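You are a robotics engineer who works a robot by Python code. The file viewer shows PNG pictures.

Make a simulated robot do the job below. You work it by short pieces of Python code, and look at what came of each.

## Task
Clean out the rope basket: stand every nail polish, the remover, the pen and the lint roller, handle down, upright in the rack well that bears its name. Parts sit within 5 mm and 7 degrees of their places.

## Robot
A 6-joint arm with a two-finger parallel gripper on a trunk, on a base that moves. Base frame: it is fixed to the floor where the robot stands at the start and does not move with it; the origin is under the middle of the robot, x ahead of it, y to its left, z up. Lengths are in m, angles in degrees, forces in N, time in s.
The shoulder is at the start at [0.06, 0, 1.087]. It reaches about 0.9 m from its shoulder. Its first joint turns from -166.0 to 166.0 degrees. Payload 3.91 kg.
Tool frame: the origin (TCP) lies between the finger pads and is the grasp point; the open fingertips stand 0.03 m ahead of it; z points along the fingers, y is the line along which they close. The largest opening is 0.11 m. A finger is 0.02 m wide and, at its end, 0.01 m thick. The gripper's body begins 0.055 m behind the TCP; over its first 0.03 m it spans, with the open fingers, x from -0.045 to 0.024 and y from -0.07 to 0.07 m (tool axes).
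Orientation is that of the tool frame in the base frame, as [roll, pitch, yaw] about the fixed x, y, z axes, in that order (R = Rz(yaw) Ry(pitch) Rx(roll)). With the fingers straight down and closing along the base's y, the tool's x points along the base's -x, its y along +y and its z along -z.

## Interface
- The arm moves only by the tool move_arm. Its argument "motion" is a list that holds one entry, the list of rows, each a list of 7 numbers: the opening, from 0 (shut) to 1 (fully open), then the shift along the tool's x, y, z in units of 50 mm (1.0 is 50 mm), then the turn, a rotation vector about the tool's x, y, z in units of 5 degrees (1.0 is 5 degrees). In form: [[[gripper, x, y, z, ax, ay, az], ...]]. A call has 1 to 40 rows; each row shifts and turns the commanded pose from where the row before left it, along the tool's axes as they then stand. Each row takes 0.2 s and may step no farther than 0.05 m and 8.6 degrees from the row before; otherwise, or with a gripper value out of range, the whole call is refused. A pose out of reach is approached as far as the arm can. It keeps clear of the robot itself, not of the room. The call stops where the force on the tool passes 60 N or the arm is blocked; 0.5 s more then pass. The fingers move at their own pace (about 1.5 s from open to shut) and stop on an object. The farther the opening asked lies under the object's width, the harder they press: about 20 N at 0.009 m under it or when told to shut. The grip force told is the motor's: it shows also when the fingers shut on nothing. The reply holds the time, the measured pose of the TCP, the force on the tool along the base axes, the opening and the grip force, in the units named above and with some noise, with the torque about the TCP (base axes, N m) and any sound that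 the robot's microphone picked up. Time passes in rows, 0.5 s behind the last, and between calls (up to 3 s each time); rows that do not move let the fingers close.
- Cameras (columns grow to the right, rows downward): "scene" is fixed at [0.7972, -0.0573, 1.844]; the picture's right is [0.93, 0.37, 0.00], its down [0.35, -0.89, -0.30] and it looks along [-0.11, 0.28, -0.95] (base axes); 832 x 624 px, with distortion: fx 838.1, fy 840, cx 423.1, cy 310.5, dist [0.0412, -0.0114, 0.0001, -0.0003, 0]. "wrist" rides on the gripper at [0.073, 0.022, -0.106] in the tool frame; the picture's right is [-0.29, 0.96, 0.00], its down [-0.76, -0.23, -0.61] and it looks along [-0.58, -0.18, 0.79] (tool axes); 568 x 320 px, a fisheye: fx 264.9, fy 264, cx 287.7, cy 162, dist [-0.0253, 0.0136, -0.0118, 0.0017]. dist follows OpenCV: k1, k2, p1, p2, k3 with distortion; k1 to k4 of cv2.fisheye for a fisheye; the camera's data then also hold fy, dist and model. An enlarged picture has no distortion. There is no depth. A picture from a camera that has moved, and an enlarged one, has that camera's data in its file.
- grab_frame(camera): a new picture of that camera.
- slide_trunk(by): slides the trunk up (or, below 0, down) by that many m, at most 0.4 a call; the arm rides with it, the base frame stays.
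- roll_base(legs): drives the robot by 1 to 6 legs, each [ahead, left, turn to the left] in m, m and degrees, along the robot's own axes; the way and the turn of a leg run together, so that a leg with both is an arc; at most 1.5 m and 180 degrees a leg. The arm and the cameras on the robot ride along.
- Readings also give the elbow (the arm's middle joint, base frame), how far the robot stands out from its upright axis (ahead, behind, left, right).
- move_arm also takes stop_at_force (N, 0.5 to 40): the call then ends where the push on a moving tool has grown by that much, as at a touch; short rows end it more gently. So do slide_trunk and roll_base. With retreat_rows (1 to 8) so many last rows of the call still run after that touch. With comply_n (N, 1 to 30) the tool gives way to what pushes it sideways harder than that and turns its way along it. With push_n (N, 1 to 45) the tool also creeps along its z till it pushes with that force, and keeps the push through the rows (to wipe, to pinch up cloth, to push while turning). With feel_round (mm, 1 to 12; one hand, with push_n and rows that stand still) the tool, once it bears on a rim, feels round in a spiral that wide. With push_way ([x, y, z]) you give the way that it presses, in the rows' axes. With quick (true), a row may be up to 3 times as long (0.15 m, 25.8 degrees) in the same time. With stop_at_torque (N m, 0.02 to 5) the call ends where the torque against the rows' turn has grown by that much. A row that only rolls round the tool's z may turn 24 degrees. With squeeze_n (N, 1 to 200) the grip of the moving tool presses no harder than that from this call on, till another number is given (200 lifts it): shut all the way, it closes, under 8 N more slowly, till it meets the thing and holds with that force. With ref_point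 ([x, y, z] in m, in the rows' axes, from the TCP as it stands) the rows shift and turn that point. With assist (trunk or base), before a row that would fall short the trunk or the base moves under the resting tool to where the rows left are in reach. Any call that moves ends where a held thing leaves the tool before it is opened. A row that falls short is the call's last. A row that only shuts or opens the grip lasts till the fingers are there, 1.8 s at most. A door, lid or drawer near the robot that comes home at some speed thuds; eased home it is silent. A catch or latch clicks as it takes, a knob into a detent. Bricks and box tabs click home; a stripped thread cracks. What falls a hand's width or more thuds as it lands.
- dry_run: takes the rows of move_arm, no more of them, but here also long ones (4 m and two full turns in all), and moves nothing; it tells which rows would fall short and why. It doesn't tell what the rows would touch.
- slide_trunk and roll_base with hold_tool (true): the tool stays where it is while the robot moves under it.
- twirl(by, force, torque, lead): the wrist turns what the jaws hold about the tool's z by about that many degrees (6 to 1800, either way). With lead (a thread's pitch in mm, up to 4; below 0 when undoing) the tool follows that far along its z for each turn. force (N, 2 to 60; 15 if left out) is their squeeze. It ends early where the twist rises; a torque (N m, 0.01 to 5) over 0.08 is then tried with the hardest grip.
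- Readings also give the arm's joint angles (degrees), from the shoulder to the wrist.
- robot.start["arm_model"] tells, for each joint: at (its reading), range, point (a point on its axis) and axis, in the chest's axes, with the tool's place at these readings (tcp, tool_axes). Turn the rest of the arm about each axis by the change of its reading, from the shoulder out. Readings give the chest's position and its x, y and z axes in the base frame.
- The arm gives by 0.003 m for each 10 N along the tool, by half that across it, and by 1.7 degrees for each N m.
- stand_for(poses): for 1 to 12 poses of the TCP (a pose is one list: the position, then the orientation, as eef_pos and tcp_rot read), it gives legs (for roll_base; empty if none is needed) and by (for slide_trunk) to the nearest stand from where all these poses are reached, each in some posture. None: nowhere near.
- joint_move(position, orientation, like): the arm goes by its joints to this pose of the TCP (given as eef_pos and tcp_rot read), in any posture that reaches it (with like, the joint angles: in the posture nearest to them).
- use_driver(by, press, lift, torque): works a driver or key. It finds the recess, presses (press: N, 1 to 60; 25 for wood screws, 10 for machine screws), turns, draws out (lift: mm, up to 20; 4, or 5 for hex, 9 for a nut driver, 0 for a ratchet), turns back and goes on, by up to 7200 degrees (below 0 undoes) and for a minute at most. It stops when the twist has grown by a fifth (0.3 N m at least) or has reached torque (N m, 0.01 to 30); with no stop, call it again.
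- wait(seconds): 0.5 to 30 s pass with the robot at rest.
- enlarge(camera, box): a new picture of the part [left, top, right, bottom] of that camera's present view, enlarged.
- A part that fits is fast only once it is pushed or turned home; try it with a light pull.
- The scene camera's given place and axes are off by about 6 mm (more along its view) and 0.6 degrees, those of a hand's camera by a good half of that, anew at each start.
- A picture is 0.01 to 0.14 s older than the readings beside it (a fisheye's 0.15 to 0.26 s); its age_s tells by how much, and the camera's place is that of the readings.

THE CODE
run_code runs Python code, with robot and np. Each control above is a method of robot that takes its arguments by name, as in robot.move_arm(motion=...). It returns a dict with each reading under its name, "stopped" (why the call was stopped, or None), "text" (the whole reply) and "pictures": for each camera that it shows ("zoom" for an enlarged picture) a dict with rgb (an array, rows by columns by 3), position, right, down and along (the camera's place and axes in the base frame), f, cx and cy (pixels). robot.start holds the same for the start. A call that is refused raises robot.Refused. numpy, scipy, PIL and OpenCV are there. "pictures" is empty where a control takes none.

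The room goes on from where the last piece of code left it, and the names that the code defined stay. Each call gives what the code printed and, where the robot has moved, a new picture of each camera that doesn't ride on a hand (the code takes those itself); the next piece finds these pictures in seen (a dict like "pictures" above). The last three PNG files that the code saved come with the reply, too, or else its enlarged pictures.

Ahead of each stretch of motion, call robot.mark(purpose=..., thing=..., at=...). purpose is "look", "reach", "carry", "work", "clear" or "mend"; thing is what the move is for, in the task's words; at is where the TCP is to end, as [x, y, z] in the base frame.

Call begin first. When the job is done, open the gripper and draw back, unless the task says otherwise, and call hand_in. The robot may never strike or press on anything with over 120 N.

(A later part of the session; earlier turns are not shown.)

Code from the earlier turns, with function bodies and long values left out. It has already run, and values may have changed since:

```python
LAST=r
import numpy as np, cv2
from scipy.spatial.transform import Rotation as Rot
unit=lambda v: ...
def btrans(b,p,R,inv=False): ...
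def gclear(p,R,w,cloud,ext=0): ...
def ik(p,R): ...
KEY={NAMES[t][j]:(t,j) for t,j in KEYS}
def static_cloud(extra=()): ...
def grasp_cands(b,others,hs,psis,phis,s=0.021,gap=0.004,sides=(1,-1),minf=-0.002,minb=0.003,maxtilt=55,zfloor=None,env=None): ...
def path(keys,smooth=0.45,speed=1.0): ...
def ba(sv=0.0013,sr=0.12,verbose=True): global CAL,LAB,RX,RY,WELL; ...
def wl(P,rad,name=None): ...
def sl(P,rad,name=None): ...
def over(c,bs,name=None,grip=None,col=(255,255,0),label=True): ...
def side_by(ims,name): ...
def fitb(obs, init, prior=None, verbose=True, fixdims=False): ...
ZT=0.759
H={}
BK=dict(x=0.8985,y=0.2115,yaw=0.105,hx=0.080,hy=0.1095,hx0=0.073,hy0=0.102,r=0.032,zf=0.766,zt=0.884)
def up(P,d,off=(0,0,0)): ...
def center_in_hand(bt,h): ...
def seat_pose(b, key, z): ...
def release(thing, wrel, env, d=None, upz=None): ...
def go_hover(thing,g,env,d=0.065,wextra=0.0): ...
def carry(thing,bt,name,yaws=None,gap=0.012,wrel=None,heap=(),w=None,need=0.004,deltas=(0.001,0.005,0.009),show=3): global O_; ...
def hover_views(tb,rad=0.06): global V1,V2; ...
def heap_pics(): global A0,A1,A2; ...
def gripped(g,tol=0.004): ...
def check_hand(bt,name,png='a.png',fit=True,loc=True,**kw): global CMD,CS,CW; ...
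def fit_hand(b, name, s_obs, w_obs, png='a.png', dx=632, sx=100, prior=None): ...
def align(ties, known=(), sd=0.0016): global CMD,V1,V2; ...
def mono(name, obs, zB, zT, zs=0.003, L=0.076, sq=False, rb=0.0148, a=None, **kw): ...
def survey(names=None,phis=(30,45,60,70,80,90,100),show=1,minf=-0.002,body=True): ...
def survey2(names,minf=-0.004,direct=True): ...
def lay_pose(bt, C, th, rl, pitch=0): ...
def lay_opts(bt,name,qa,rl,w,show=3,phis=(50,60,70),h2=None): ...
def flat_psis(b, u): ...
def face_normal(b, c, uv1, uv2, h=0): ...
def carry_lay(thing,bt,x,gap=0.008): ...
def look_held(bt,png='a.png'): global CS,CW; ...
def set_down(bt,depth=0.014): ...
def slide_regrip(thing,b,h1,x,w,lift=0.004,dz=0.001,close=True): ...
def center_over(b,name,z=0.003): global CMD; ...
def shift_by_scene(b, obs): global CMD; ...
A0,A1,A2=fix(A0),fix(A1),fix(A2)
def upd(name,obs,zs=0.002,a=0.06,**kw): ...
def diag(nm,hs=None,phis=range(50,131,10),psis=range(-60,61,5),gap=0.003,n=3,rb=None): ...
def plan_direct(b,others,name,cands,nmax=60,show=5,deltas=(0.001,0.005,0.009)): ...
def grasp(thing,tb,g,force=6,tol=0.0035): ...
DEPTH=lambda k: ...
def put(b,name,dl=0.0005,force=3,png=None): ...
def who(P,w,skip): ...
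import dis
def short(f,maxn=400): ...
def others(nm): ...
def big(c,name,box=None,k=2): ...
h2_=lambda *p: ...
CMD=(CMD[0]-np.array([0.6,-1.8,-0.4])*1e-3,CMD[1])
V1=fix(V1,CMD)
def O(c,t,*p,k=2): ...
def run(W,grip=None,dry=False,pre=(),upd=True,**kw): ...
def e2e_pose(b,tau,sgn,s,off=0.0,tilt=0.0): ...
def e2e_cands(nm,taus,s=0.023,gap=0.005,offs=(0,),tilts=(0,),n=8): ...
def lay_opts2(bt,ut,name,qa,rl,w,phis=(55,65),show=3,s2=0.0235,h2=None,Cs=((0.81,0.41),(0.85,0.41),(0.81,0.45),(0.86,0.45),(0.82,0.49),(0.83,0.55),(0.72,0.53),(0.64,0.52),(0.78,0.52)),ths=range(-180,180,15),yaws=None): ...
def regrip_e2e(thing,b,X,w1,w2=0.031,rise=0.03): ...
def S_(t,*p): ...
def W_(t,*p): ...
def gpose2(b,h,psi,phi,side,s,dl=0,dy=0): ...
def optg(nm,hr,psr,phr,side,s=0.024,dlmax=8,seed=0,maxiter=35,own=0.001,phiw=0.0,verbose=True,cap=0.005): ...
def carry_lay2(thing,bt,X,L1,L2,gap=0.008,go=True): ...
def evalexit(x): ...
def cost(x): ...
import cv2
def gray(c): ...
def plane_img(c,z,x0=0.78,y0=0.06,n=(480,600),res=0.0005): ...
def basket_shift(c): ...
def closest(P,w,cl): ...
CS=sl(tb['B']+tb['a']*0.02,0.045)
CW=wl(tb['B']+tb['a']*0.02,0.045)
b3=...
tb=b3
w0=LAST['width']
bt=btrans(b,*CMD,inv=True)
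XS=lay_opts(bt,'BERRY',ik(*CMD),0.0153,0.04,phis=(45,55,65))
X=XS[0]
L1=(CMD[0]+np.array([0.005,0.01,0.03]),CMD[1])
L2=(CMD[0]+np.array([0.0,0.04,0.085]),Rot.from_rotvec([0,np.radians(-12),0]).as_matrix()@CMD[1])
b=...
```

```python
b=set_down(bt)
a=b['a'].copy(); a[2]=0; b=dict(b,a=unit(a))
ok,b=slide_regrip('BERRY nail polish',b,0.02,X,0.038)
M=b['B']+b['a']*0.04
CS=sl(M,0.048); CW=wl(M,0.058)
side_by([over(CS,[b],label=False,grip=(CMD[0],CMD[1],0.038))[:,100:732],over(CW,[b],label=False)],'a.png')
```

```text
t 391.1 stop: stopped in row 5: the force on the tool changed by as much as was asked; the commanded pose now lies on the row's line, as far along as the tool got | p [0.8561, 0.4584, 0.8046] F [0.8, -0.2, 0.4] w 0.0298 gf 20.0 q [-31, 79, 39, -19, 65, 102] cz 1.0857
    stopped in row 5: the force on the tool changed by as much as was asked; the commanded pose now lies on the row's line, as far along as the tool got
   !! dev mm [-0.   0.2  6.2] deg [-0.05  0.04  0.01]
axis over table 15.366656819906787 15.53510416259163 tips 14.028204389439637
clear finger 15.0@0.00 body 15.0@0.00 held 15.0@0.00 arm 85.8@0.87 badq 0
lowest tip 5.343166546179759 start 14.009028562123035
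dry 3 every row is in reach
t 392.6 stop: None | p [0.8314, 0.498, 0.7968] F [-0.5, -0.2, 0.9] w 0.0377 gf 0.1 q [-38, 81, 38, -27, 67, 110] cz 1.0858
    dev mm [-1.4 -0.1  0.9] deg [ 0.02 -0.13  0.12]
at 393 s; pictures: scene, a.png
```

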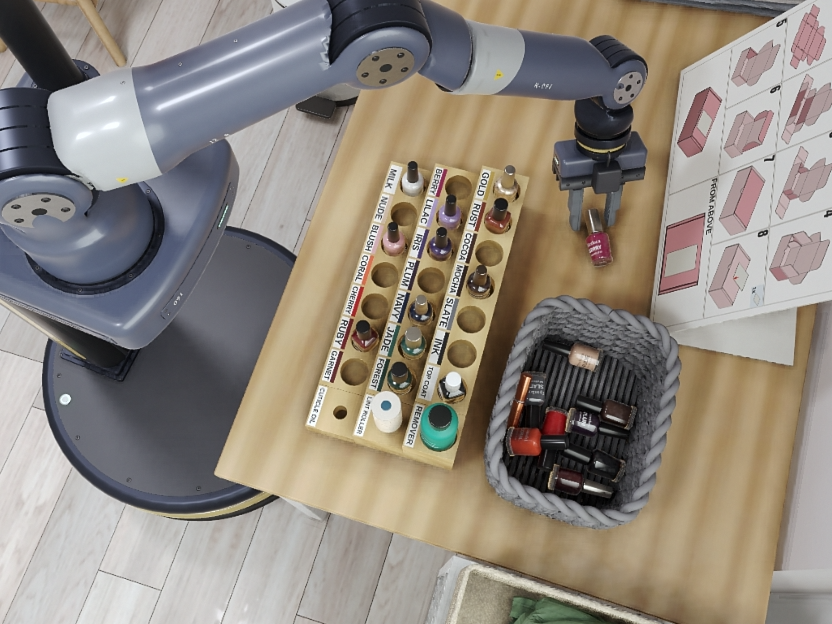

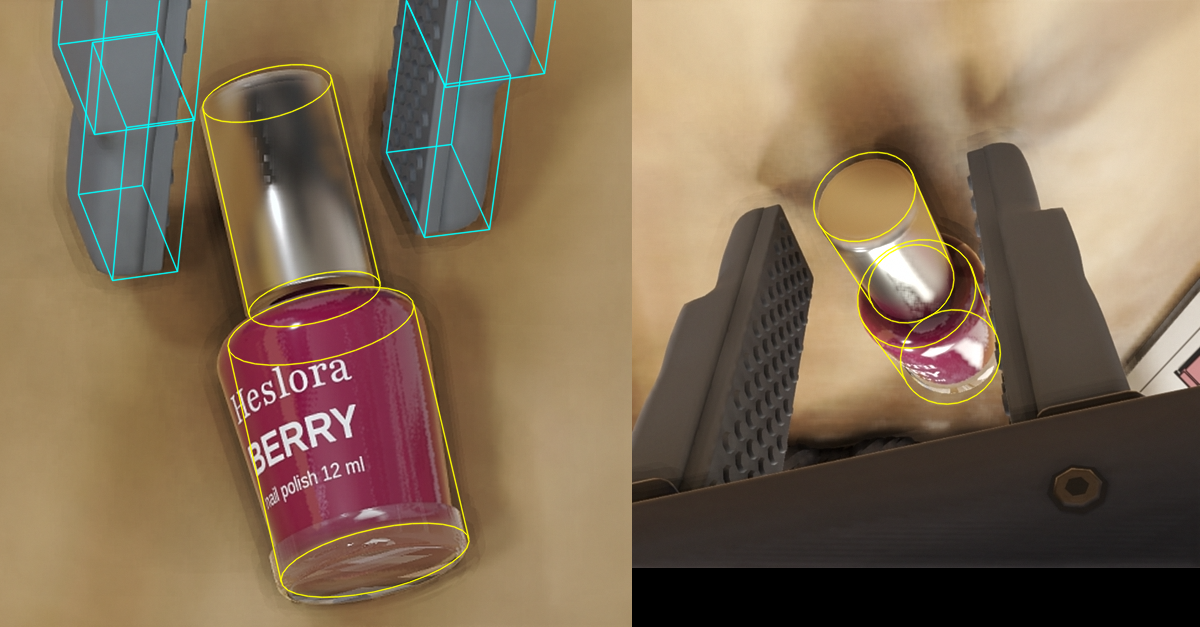

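```python
b2=fitb([W_('c1a',(815,210),(917,190),(870,157),(860,249)),W_('b0a',(950,399),(1000,350),(912,385)),S_('b0a',(468,545),(380,602),(285,595)),S_('c1a',(265,70),(204,112),(331,82)),S_('c0',(248,312),(378,283))],b,dict(z=(ZT+0.0153,0.002),L=0.001,a=0.1,B=0.02))
run([CMD],0.0,upd=False)
bt=center_in_hand(btrans(b2,*CMD,inv=True),0.06)
if 0.016<LAST['width']<0.022:
    carry('BERRY nail polish',bt,'BERRY',gap=0.010,yaws=(-45,5),lift=up(CMD,0.07))
    b=check_hand(bt,'BERRY',fit=False)
```

```text
berry B[0.8705 0.4328 0.7728] T[0.8313 0.4998 0.7754] elev2 L77.6 rb13.9 hb38.2 rc9.8/9.8 hc44.2 cost 1.9 sdB [0.4 0.4 0.5] sda [0.3 0.5]
t 393.5 stop: None | p [0.8317, 0.4978, 0.797] F [0.5, 0.1, 0.9] w 0.0184 gf 20.0 q [-38, 81, 37, -27, 67, 109] cz 1.0858
    mean force: [0.07, 0.06, 0.37]
    dev mm [-1.1 -0.3  1.1] deg [-0.09 -0.09  0.15]
yaw0 dl1 df15.0 db15.0 wd0.31 q[-58, 58, 114, -119, 59, -8] sc10.2
yaw-7 dl1 df14.9 db15.0 wd0.33 q[-60, 58, 110, -107, 59, -12] sc10.1
yaw-15 dl1 df14.0 db15.0 wd0.36 q[-61, 59, 106, -96, 60, -17] sc10.0
rows 32 clear finger 15.0@0.00 body 15.0@0.00 held 10.4@1.00 arm 86.0@0.00 badq 0
dry 32 every row is in reach
t 400.8 stop: None | p [0.632, 0.4457, 0.9026] F [0.2, -0.5, -0.4] w 0.0184 gf 19.8 q [-58, 53, 116, -117, 58, -11] cz 1.0869
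    dev mm [-0.3 -0.2 -0.9] deg [-0.1  -0.24  0.04]
Traceback (most recent call last):
  File "code192", line 6, in <module>
    b=check_hand(bt,'BERRY',fit=False)
  File "code13", line 38, in match_labels
    im=gray(rect(c,Lw[k],-ay,-ax,0.0225+srch,0.0085+srch,0.0002))
  File "code174", line 6, in gray
    def gray(c): return cv2.cvtColor(c['rgb'],cv2.COLOR_RGB2GRAY).astype('f4')
                                     ~^^^^^^^
IndexError: only integers, slices (`:`), ellipsis (`...`), numpy.newaxis (`None`) and integer or boolean arrays are valid indices
at 401 s; pictures: scene, 780_zoom.png, 781_zoom.png, 782_zoom.png
```

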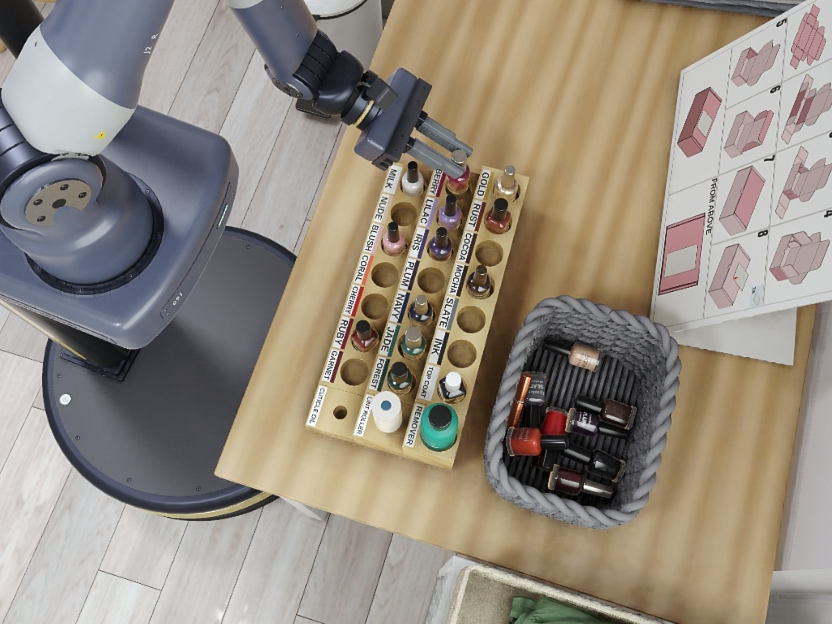

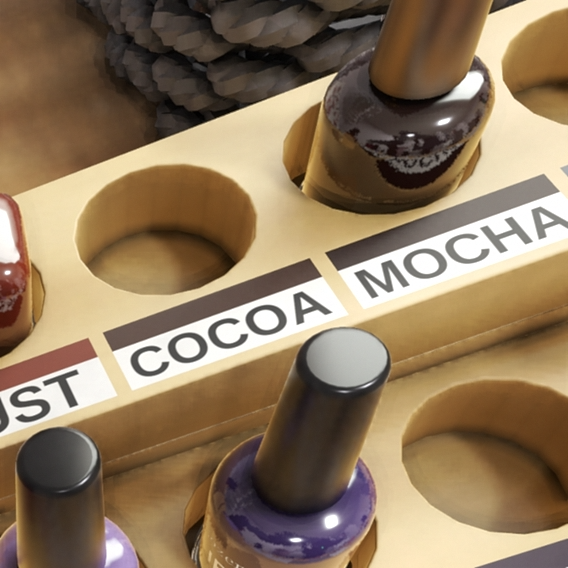

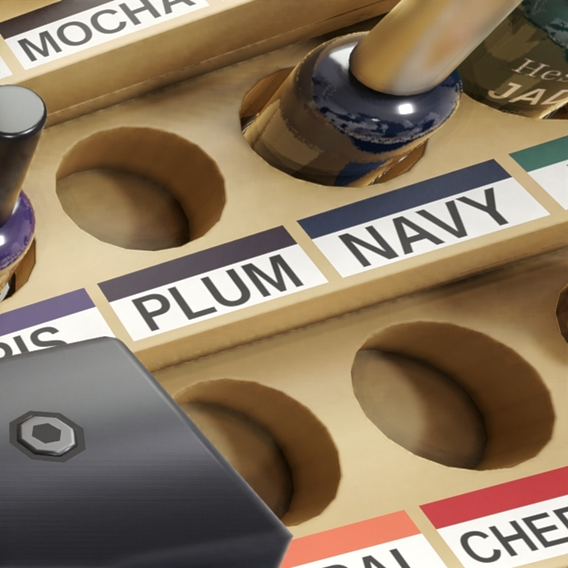

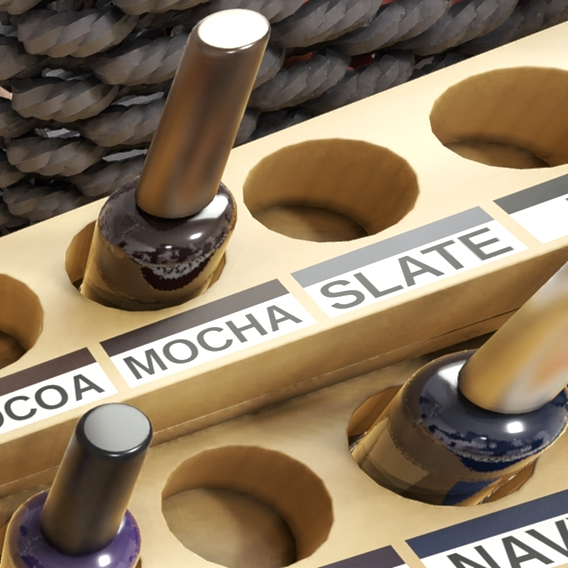

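```python
def gray(c):
    im=c['rgb'] if isinstance(c,dict) else c
    return cv2.cvtColor(np.ascontiguousarray(im),cv2.COLOR_RGB2GRAY).astype('f4')
import types
def gl(co):
    s={i.argval for i in dis.get_instructions(co) if i.opname=='LOAD_GLOBAL'}
    for c_ in co.co_consts:
        if hasattr(c_,'co_code'): s|=gl(c_)
    return s
use={}
for k_,f_ in list(globals().items()):
    if isinstance(f_,types.FunctionType) and (f_.__code__.co_filename.startswith('code') or f_.__code__.co_filename=='<string>'):
        for n_ in gl(f_.__code__): use.setdefault(n_,[]).append(k_)
mine='G S X M P R W Q L4 O S_ W_ res e T a b c d r t q p h w key env o names short big cost best bk closest oc cb u at ut dz pen tail Sp Sb Rk A Bp L1 L2 P0 P2 Pp Pu others ties obs cs pl g tb bt gs XS Cs rr off Mt Mh'.split()
print({n_:use[n_] for n_ in mine if n_ in use})
b=check_hand(bt,'BERRY',fit=False); heap_pics()
```

```text
{'oc': ['evalexit'], 'bt': ['evalexit']}
labels 6 cost 0.7 hand-cmd [-1.3 -1.6  0.7] hand-meas [-1.3 -1.6  0.7] sd [0.4 0.3 0.5]
foot off well [-1.3 -2.   9.9] lean 0.2
at 401 s; pictures: a.png, b.png, c.png
```

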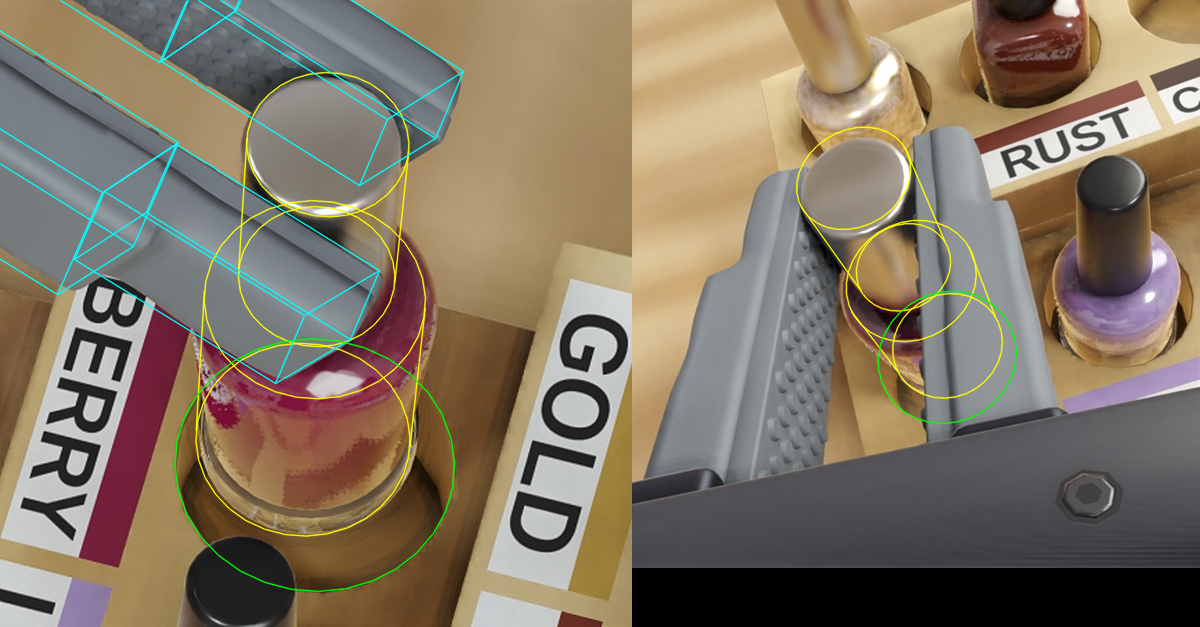

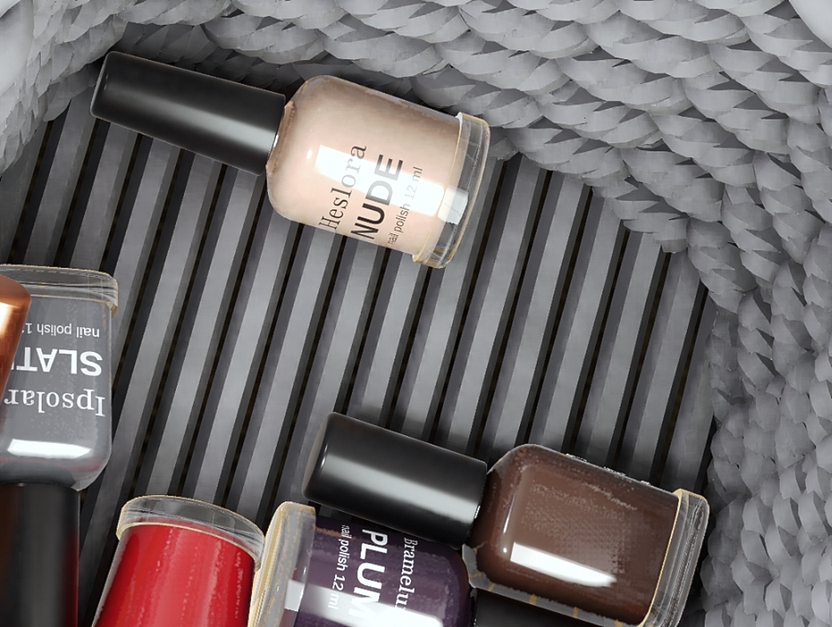

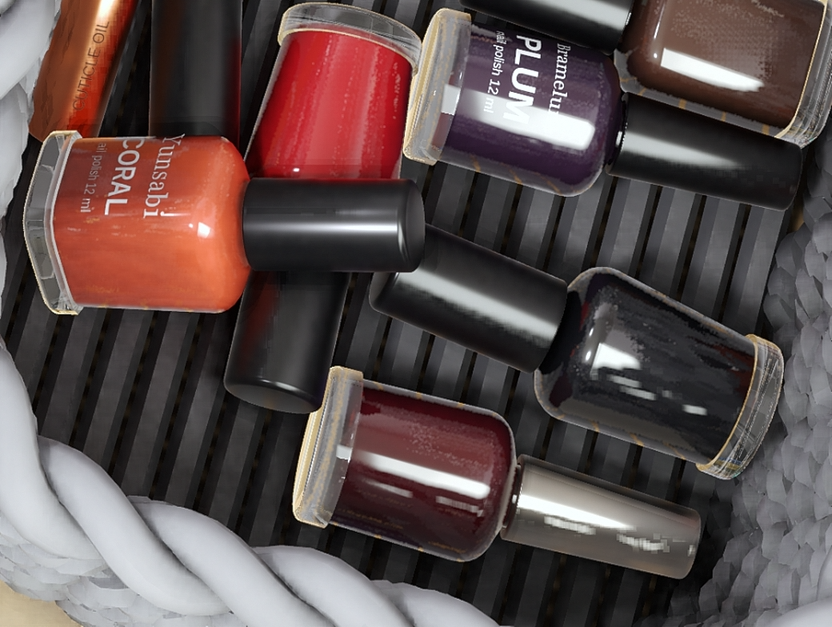

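```python
b=fit_hand(b,'BERRY',[('c1a',(325,73),(405,143),(246,145),(325,215)),('b0a',(310,534),(235,506),(385,502),(417,430),(197,430))],
   [('c1a',(801,192),(912,172),(858,138),(850,232))],prior=dict(rb=0.0005,L=0.001))
r=put(b,'BERRY',dl=0.0005,png='b.png')
upd('nude',[(A1,'b0',(487,119),(445,267)),(A1,'c0',(286,95),(264,175)),(A1,'c1',(108,52),(91,115))],zs=0.0005,a=0.02)
upd('cocoa',[(A1,'c1',(331,412),(303,496)),(A1,'c0',(487,462),(462,545))],zs=0.0005,a=0.1)
upd('ink',[(A2,'c0',(568,281),(535,372)),(A2,'cs',(440,229),(385,315)),(A2,'b0',(783,350),(735,478))],zs=0.0005,a=0.1)
upd('garnet',[(A2,'c1',(702,511),(687,578)),(A2,'c0',(521,456),(502,538)),(A2,'b0',(333,369),(296,520))],zs=0.0005)
upd('plum',[(A2,'c1',(800,147),(786,210)),(A2,'c0',(623,94),(606,174)),(A2,'b0',(441,10),(406,156))],zs=0.0005)
upd('cherry',[(A2,'b0',(280,20),(421,55)),(A2,'bs',(252,140),(400,165)),(A2,'c1',(225,378),(321,398)),(A2,'cs',(243,295),(343,295))],zs=0.0005,L=0.002)
upd('coral',[(A2,'c1',(418,180),(418,271)),(A2,'c0',(250,179),(248,270)),(A2,'b0',(45,225))],zs=0.002,a=0.05,L=0.001)
Sp=sl(np.array([0.84,0.20,0.80]),0.065)
over(Sp,list(H.values()),'c.png')
```

```text
berry B[0.652  0.4437 0.8287] T[0.651  0.4429 0.9057] elev89 L77.1 rb14.1 hb38.2 rc9.8/9.5 hc44.2 cost 3.6 sdB [0.3 0.7 1.2] sda [0.5 0.4]
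foot off well [-1.1 -1.1  9.6] lean 0.9
t 402.8 stop: None | p [0.6324, 0.4461, 0.8771] F [-0.8, 0.4, -1.0] w 0.0184 gf 20.1 q [-58, 57, 114, -118, 58, -9] cz 1.0869
    dev mm [-0.4  1.1  0.1] deg [0.12 0.1  0.1 ]
foot [  0.    0.  -17.5]
nude B[0.9064 0.2981 0.7804] T[0.8313 0.2925 0.7808] elev0 L75.3 rb15.3 hb38.0 rc8.3/6.5 hc39.2 cost 0.1 sdB [0.7 0.5 0.6] sda [0.6 1.1]
cocoa B[0.9695 0.2415 0.7796] T[0.8954 0.2368 0.7811] elev1 L74.2 rb14.8 hb36.0 rc8.4/8.6 hc42.4 cost 0.4 sdB [1.5 1.4 1.9] sda [2.  5.7]
ink B[0.9761 0.1721 0.7797] T[0.9011 0.1733 0.7808] elev1 L75.0 rb14.8 hb36.0 rc9.5/9.9 hc43.2 cost 0.3 sdB [0.9 0.6 1.8] sda [1.3 5.5]
garnet B[0.8969 0.1342 0.7801] T[0.9719 0.1433 0.7798] elev-0 L75.5 rb15.0 hb36.0 rc8.1/6.6 hc39.3 cost 0.1 sdB [0.8 0.5 1.1] sda [0.7 3.1]
plum B[0.8939 0.2099 0.7802] T[0.9688 0.2189 0.7792] elev-1 L75.4 rb15.0 hb36.0 rc8.1/6.4 hc39.2 cost 0.4 sdB [0.8 0.5 1.1] sda [0.9 3. ]
cherry B[0.8776 0.2134 0.78  ] T[0.8857 0.1416 0.7801] elev0 L72.2 rb14.5 hb36.0 rc9.5/9.5 hc41.0 cost 0.6 sdB [0.4 0.9 1.1] sda [0.6 3.2]
coral B[0.8334 0.1551 0.782 ] T[0.8988 0.1757 0.8109] elev23 L74.4 rb16.2 hb36.0 rc8.8/8.7 hc41.1 cost 0.2 sdB [0.8 0.7 2.1] sda [0.7 2.5]
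at 403 s; pictures: scene, a.png, b.png, c.png
```

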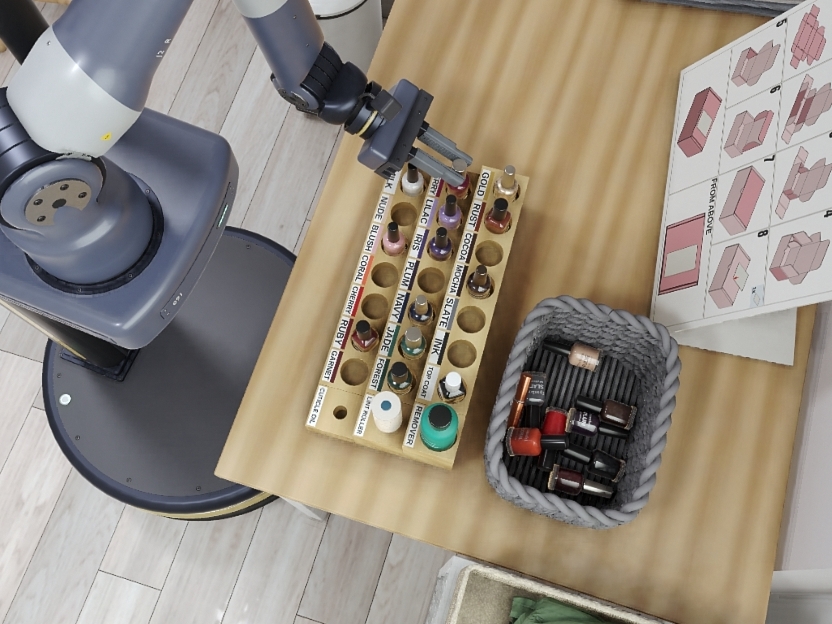

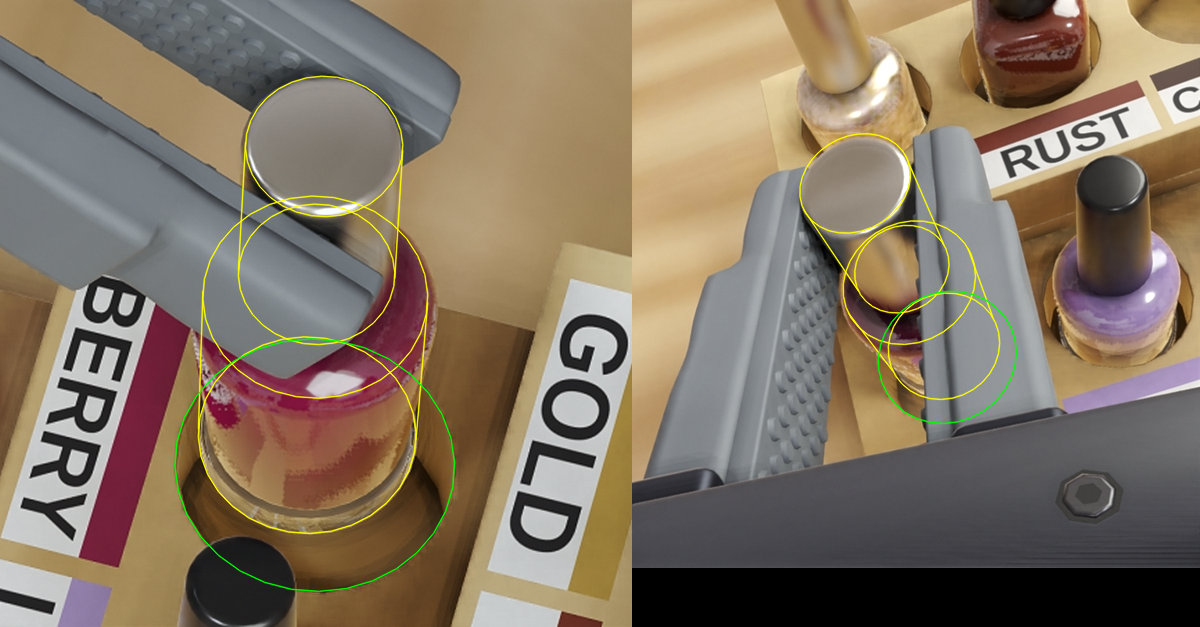

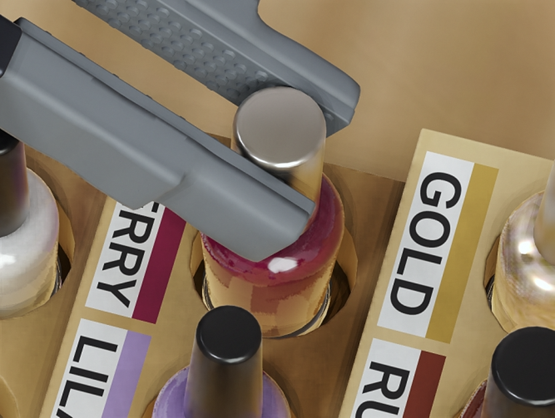

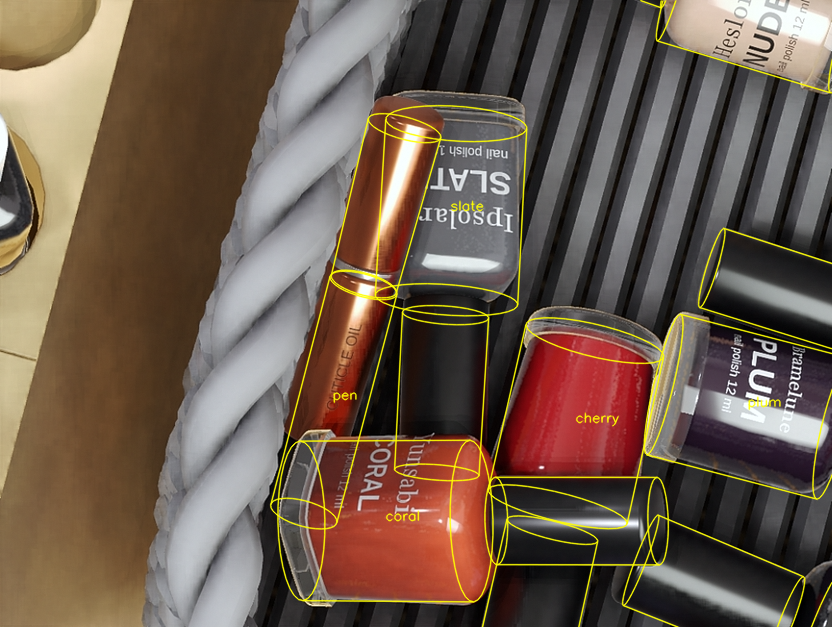

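```python
upd('slate',[(Sp,'b0',(392,105),(526,115)),(Sp,'c0',(400,297),(488,302)),(Sp,'cs',(400,400),(488,420))],zs=0.0005)
tb=H['coral']; oth=others('coral')
cs=grasp_cands(tb,oth,[0.060,0.064],range(-20,21,5),range(50,86,5),s=0.022,gap=0.004,sides=(-1,),minf=0.002,minb=0.005)
pl=plan_direct(tb,oth,'CORAL',cs,show=6)
```

```text
slate B[0.8351 0.2499 0.779 ] T[0.8561 0.1785 0.779 ] elev0 L74.4 rb14.8 hb38.0 rc9.1/9.1 hc41.0 cost 1.4 sdB [0.6 0.9 1.2] sda [0.7 3.4]
21.2 h64 psi-5 phi55 side-1 tilt13 w25 fs15.0 fo5.8 db9.6 q[1, 81, 31, 0, 82, 159] sc13.7 || yaw80 dl1 df9.1 db11.3 wd0.30 q[13, 58, 117, 83, 56, 7] sc12.5
21.0 h64 psi0 phi55 side-1 tilt12 w25 fs15.0 fo4.5 db13.8 q[0, 79, 33, -4, 79, 164] sc13.7 || yaw80 dl1 df9.1 db11.3 wd0.30 q[13, 58, 117, 83, 56, 7] sc12.5
21.0 h64 psi0 phi60 side-1 tilt7 w25 fs15.0 fo4.5 db14.9 q[0, 75, 41, -2, 71, 163] sc13.9 || yaw70 dl1 df9.2 db11.0 wd0.26 q[15, 61, 121, 96, 60, -2] sc12.5
20.6 h64 psi0 phi65 side-1 tilt2 w25 fs15.0 fo4.5 db13.1 q[1, 72, 48, -1, 62, 162] sc14.0 || yaw-20 dl1 df7.6 db15.0 wd0.22 q[-56, 67, 125, -109, 68, 12] sc11.6
20.5 h64 psi0 phi70 side-1 tilt3 w25 fs15.0 fo4.1 db11.2 q[1, 70, 54, 1, 54, 160] sc14.0 || yaw-20 dl1 df7.6 db15.0 wd0.22 q[-58, 71, 123, -107, 74, 14] sc11.5
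20.4 h64 psi-5 phi60 side-1 tilt8 w25 fs15.0 fo5.8 db8.0 q[2, 77, 38, 2, 73, 158] sc13.1 || yaw70 dl1 df9.2 db11.0 wd0.26 q[15, 61, 121, 96, 60, -2] sc12.5
at 403 s; pictures: none, as the robot has not moved
```

```python
cs=grasp_cands(tb,oth,[0.063],(-3,0),(70,73),s=0.022,gap=0.004,sides=(-1,),minf=0.002,minb=0.005)
pl=plan_direct(tb,oth,'CORAL',cs,show=4); g=pl[0][1]
release('BERRY nail polish',0.028,static_cloud())
go_hover('CORAL nail polish',g,static_cloud(list(H.values())),d=0.05)
hover_views(tb,0.055)
over(V1,[H[k] for k in('coral','pen','slate','cherry','ink','garnet')],'b.png',grip=(g['p'],g['R'],g['w']),label=False)
big(V1,'c.png')
```

```text
20.3 h63 psi0 phi70 side-1 tilt3 w25 fs15.0 fo3.8 db10.8 q[1, 69, 54, 1, 54, 160] sc13.8 || yaw-20 dl1 df7.5 db15.0 wd0.22 q[-58, 71, 123, -107, 74, 14] sc11.5
19.8 h63 psi0 phi73 side-1 tilt6 w25 fs15.0 fo3.4 db10.1 q[2, 68, 57, 3, 49, 159] sc13.3 || yaw-20 dl1 df7.5 db15.0 wd0.22 q[-59, 73, 122, -106, 77, 15] sc11.4
19.3 h63 psi-3 phi70 side-1 tilt4 w25 fs15.0 fo4.5 db7.1 q[2, 70, 53, 4, 56, 156] sc12.7 || yaw-20 dl1 df7.5 db15.0 wd0.22 q[-58, 71, 123, -107, 74, 14] sc11.5
18.5 h63 psi-3 phi73 side-1 tilt7 w25 fs15.0 fo4.2 db6.0 q[3, 69, 56, 6, 51, 155] sc11.8 || yaw-20 dl1 df7.5 db15.0 wd0.22 q[-59, 73, 122, -106, 77, 15] sc11.4
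draw back (0.0, 0.045) [ 4.   4.1  5.2 12.3 15. ]
t 404.9 stop: None | p [0.6346, 0.4485, 0.9209] F [0.0, 0.1, -0.3] w 0.0284 gf 0.0 q [-58, 49, 116, -115, 55, -16] cz 1.0869
    dev mm [ 1.9  2.4 -0.4] deg [0.04 0.18 0.03]
rows 43 clear finger 14.7@0.73 body 15.0@0.00 held 15.0@0.00 arm 131.5@1.00 badq 0
dry 43 every row is in reach
t 413.5 stop: None | p [0.8774, 0.1785, 0.908] F [0.5, -1.6, 0.0] w 0.0254 gf 0.1 q [-1, 61, 56, -4, 62, 151] cz 1.0866
    dev mm [ 0.5 -0.3 -0.8] deg [ 0.11  0.23 -0.03]
t 414.7 stop: None | p [0.8857, 0.1714, 0.8803] F [1.3, 0.2, -0.4] w 0.0254 gf 0.0 q [1, 64, 56, 1, 58, 161] cz 1.0866
    dev mm [-0.1  0.5  1.9] deg [-0.14 -0.38 -0.06]
at 415 s; pictures: scene, a.png, b.png, c.png
```

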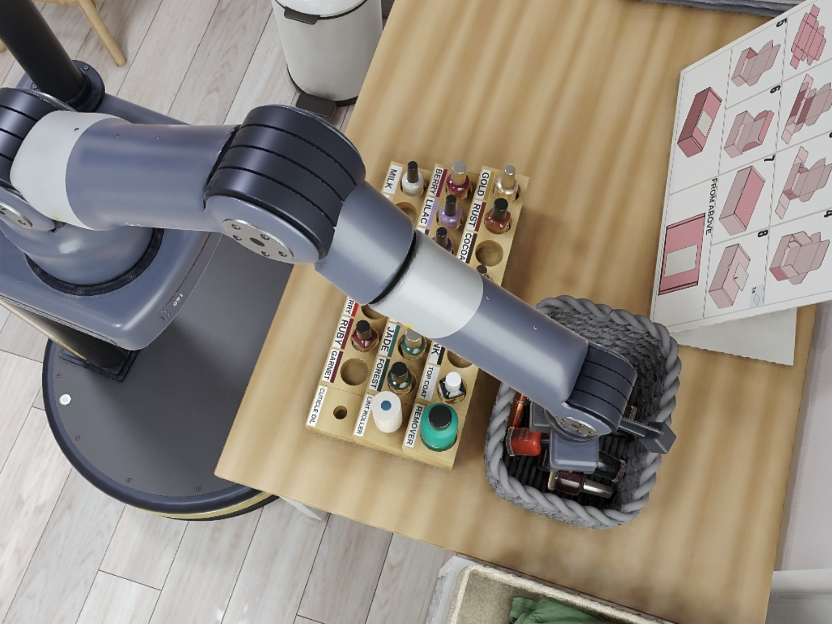

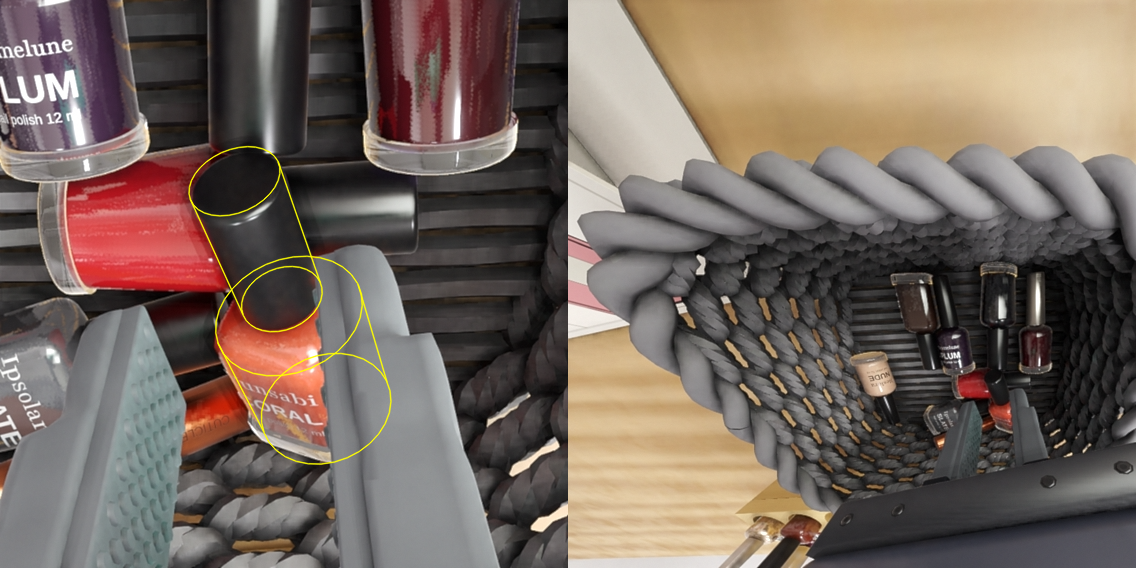

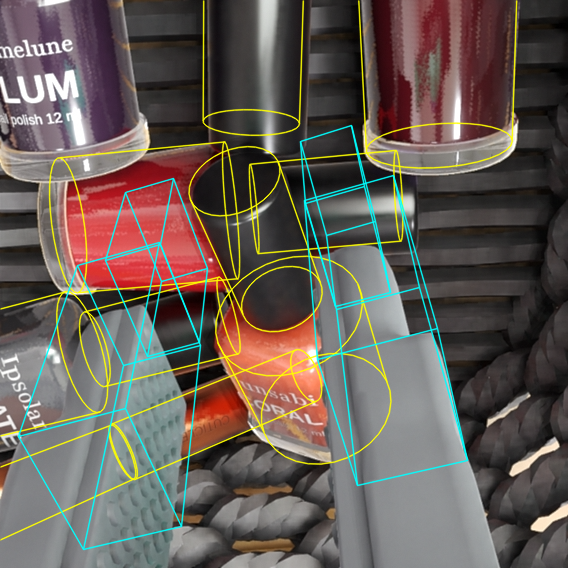

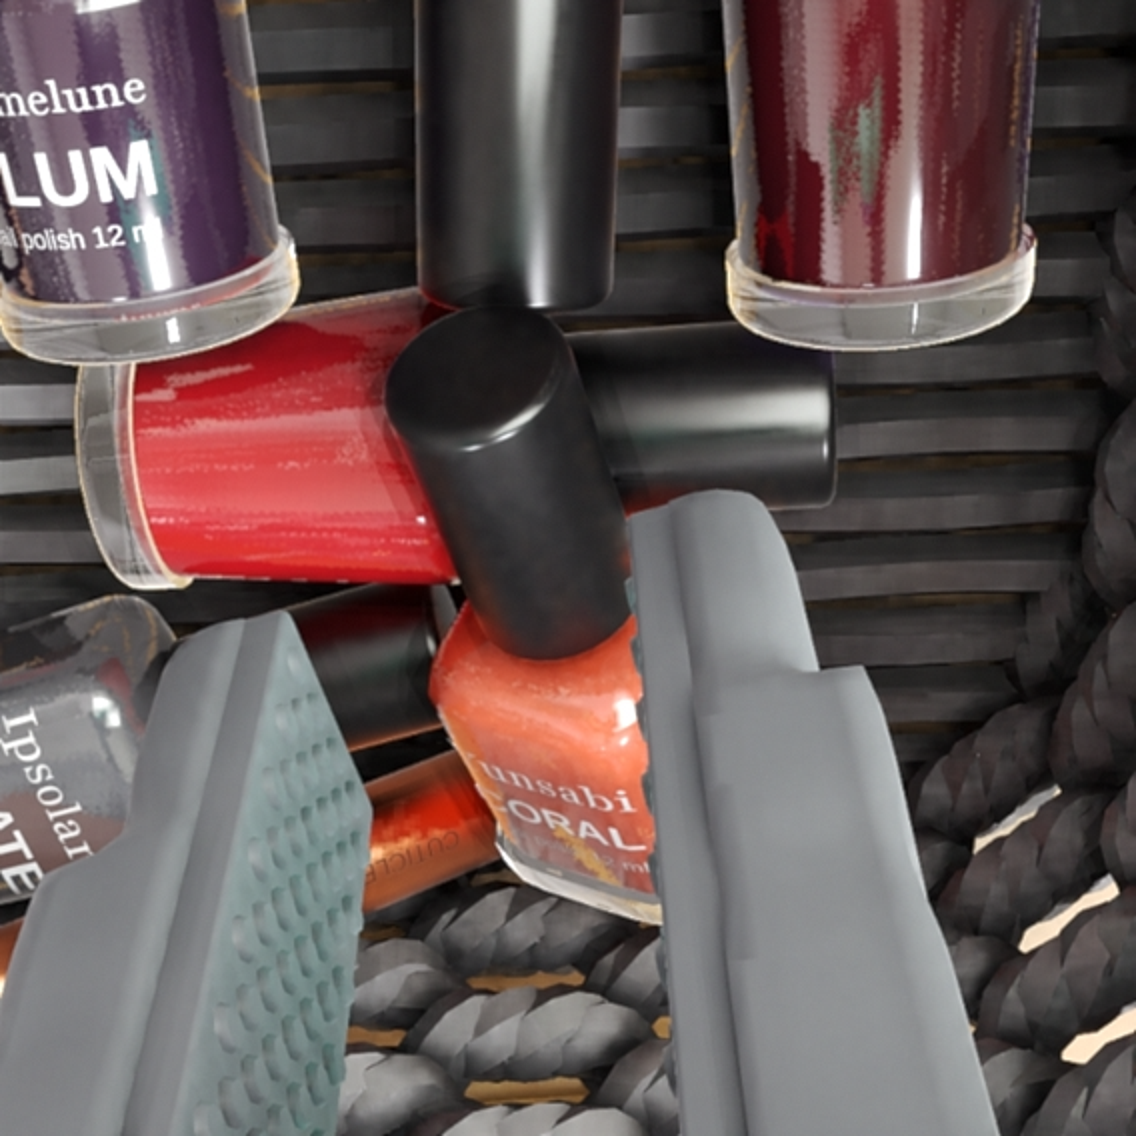

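```python
H['cherry']=fitb([(A2,'b0',(280,20),(421,55)),(A2,'bs',(252,140),(400,165)),(A2,'c1',(225,378),(321,398)),(A2,'cs',(243,295),(343,295)),O(V1,'c1a',(836,400),(832,495)),O(V1,'cs',(650,330),(680,505)),O(V1,'b0a',(76,420),(90,530)),O(V1,'bs',(300,582),(380,293))],H['cherry'],dict(z=(0.7805,0.001),L=0.005,a=0.03))
H['ink']=fitb([(A2,'c0',(568,281),(535,372)),(A2,'cs',(440,229),(385,315)),(A2,'b0',(783,350),(735,478)),(A2,'c1a',(370,295)),O(V1,'cs',(416,100),(419,250),(620,50),(613,250)),O(V1,'c1a',(570,308),(440,303))],H['ink'],dict(z=(0.7795,0.001),L=0.005,a=0.03))
bt=grasp('CORAL nail polish',tb,g)
if bt is not None:
    H.pop('coral')
    carry('CORAL nail polish',bt,'CORAL',gap=0.010,yaws=(-40,-10),lift=up(CMD,0.11,off=(0.018,0.0,0)))
    b=check_hand(bt,'CORAL',fit=False)
    heap_pics()
```

```text
cherry B[0.8774 0.2152 0.7808] T[0.8856 0.1385 0.784 ] elev2 L77.2 rb14.7 hb35.8 rc9.3/9.4 hc41.0 cost 6.4 sdB [0.3 0.4 1.2] sda [0.4 1.5]
ink B[0.976  0.172  0.7798] T[0.897  0.1722 0.7827] elev2 L79.1 rb14.8 hb35.8 rc9.6/9.8 hc43.3 cost 5.9 sdB [0.9 0.6 1.7] sda [0.5 1.7]
t 417.8 stop: stopped in row 11: the force on the tool changed by as much as was asked; the commanded pose now lies on the row's line, as far along as the tool got | p [0.8866, 0.1726, 0.8311] F [-0.2, -0.8, 0.6] w 0.0254 gf 0.0 q [1, 69, 54, 1, 54, 160] cz 1.0865
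    stopped in row 11: the force on the tool changed by as much as was asked; the commanded pose now lies on the row's line, as far along as the tool got
   !! dev mm [-0.4 -0.3  2. ] deg [-0.17 -0.29 -0.03]
short by 2.0 mm
t 418.4 stop: None | p [0.8864, 0.1726, 0.8314] F [-0.5, -0.3, 2.1] w 0.0172 gf 19.5 q [1, 69, 54, 1, 54, 160] cz 1.0866
    mean force: [-0.51, 0.18, 2.24]
    dev mm [-0.2 -0.   0.3] deg [0.06 0.01 0.  ]
yaw-22 dl1 df6.2 db15.0 wd0.23 q[-59, 70, 122, -103, 73, 13] sc9.1
yaw-30 dl1 df2.6 db15.0 wd0.26 q[-59, 69, 118, -93, 70, 7] sc6.1
yaw-30 dl5 df2.8 db15.0 wd0.26 q[-59, 68, 118, -93, 70, 7] sc4.2
rows 42 clear finger 15.0@0.00 body 11.1@0.00 held 2.9@0.00 arm 96.4@0.00 badq 0
dry 42 every row is in reach
t 427.0 stop: None | p [0.5876, 0.3091, 0.9252] F [-0.7, -0.9, -0.4] w 0.0172 gf 20.1 q [-58, 53, 127, -98, 70, 4] cz 1.0863
    dev mm [0.7 0.4 2.6] deg [0.11 0.25 0.32]
t 427.9 stop: None | p [0.5827, 0.3098, 0.8908] F [-0.4, 0.3, -0.4] w 0.0172 gf 19.9 q [-59, 61, 126, -101, 71, 7] cz 1.0863
    out of reach, approached as far as the arm can: row 2 (row 2: the arm would meet the robot's body; short by 0.004 m and 0.0 degrees)
   !! dev mm [ 0.4 -0.5 16.6] deg [-0.03  0.07 -0.21]
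labels 4 cost 0.6 hand-cmd [-0.4  1.3 -1.2] hand-meas [-0.4  1.3 -1.2] sd [0.4 0.3 0.4]
foot off well [-0.1  0.7 25.4] lean 0.1
at 428 s; pictures: scene, a.png, b.png, c.png
```

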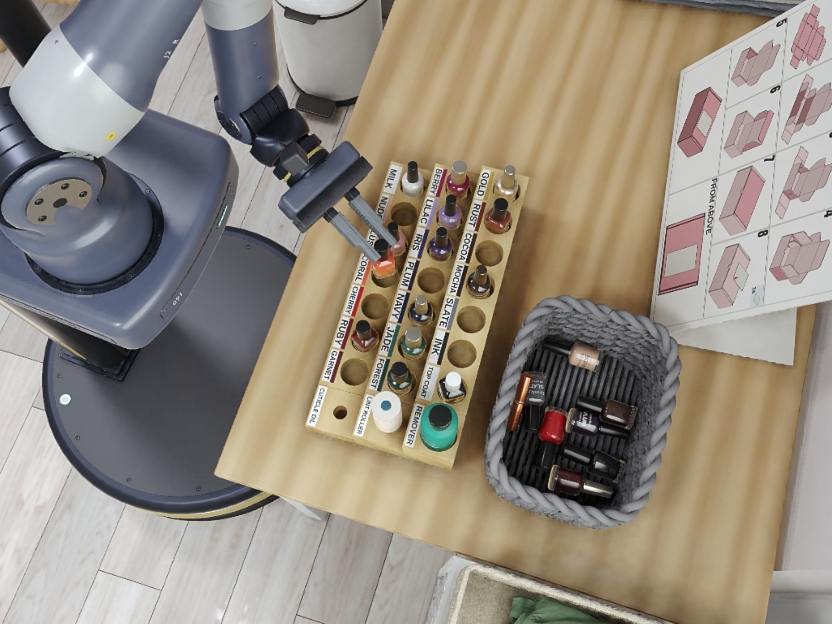

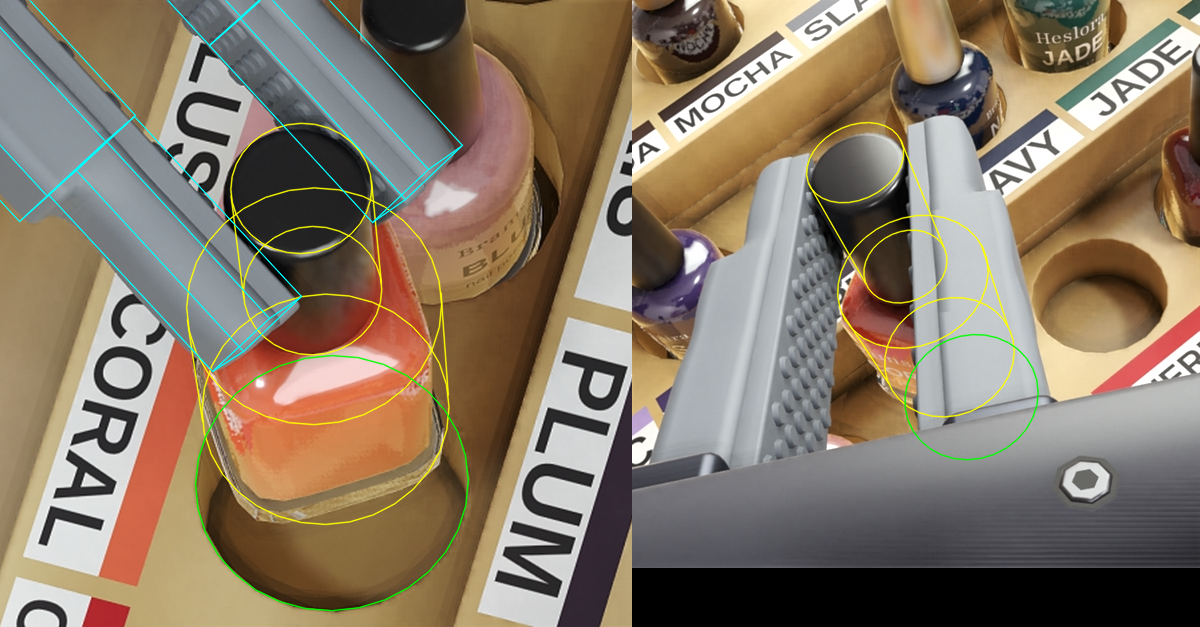

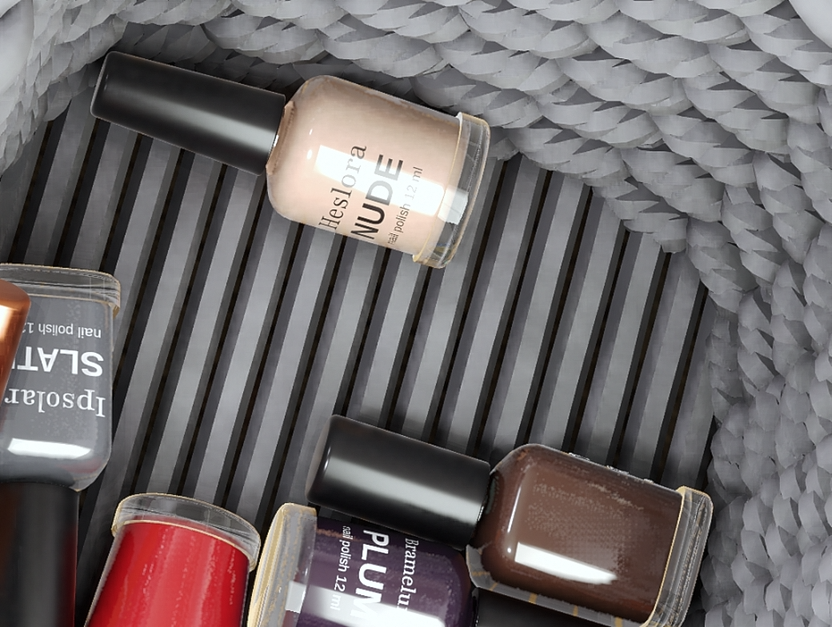

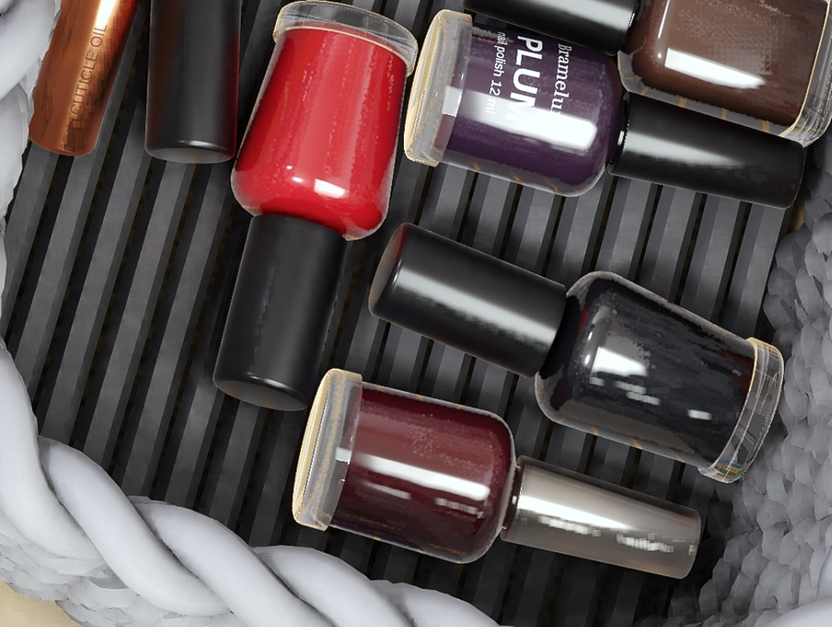

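```python
b=dict(b,rb=0.0175)
b=fit_hand(b,'CORAL',[('c1a',(298,124),(371,185),(226,188),(300,254)),('b0a',(262,521),(441,464),(208,400))],
   [('c1a',(809,178),(904,158),(865,133),(845,207))],prior=dict(rb=0.0004,L=0.001))
key=KEY['CORAL']; bt=btrans(b,*CMD,inv=True); env=static_cloud()
def yawed(P,deg,key):
    Qz=Rot.from_rotvec([0,0,np.radians(deg)]).as_matrix(); c=WELL[key]
    return c+Qz@(P[0]-c),Qz@P[1]
Pf=seat_pose(b,key,-0.0175); print(np.round(Pf[0]-CMD[0],4))
for dy_ in (0,-3,-6,-9,-12):
    P=yawed(Pf,dy_,key); print(dy_,np.round(np.array(gclear(*P,0.018,env))*1e3,1),np.round(np.array(gclear(*P,0.026,env))*1e3,1),end=' ')
    run([up(P,0.02),P],dry=True)
```

```text
coral B[0.6045 0.3014 0.8169] T[0.6034 0.3023 0.8915] elev89 L74.6 rb16.6 hb36.0 rc8.8/8.6 hc41.1 cost 4.7 sdB [0.5 0.7 1.2] sda [0.6 0.5]
foot off well [ 0.6  0.2 23.7] lean 1.0
[ 0.0004 -0.001  -0.0408]
0 [ 9.8 15. ] [ 5.9 15. ] dry 2 would fall short: row 1, 2 (row 1: the arm would meet the robot's body; short by 0.02 m and 1.0 degrees; the last pose is in reach with the trunk moved by -0.05 m; with assist the robot looks for a place from which the rows are in reach)
-3 [ 8.3 15. ] [ 4.4 15. ] dry 2 would fall short: row 1, 2 (row 1: the arm would meet the robot's body; short by 0.019 m and 3.0 degrees; the last pose is in reach with the trunk moved by -0.05 m; with assist the robot looks for a place from which the rows are in reach)
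-6 [ 7. 15.] [ 3.1 15. ] dry 2 would fall short: row 1, 2 (row 1: the arm would meet the robot's body; short by 0.018 m and 5.0 degrees; the last pose is in reach with the trunk moved by -0.05 m; with assist the robot looks for a place from which the rows are in reach)
-9 [ 5.6 15. ] [ 1.6 15. ] dry 2 every row is in reach
-12 [ 4.1 15. ] [ 0.1 15. ] dry 2 every row is in reach
at 428 s; pictures: scene, a.png
```

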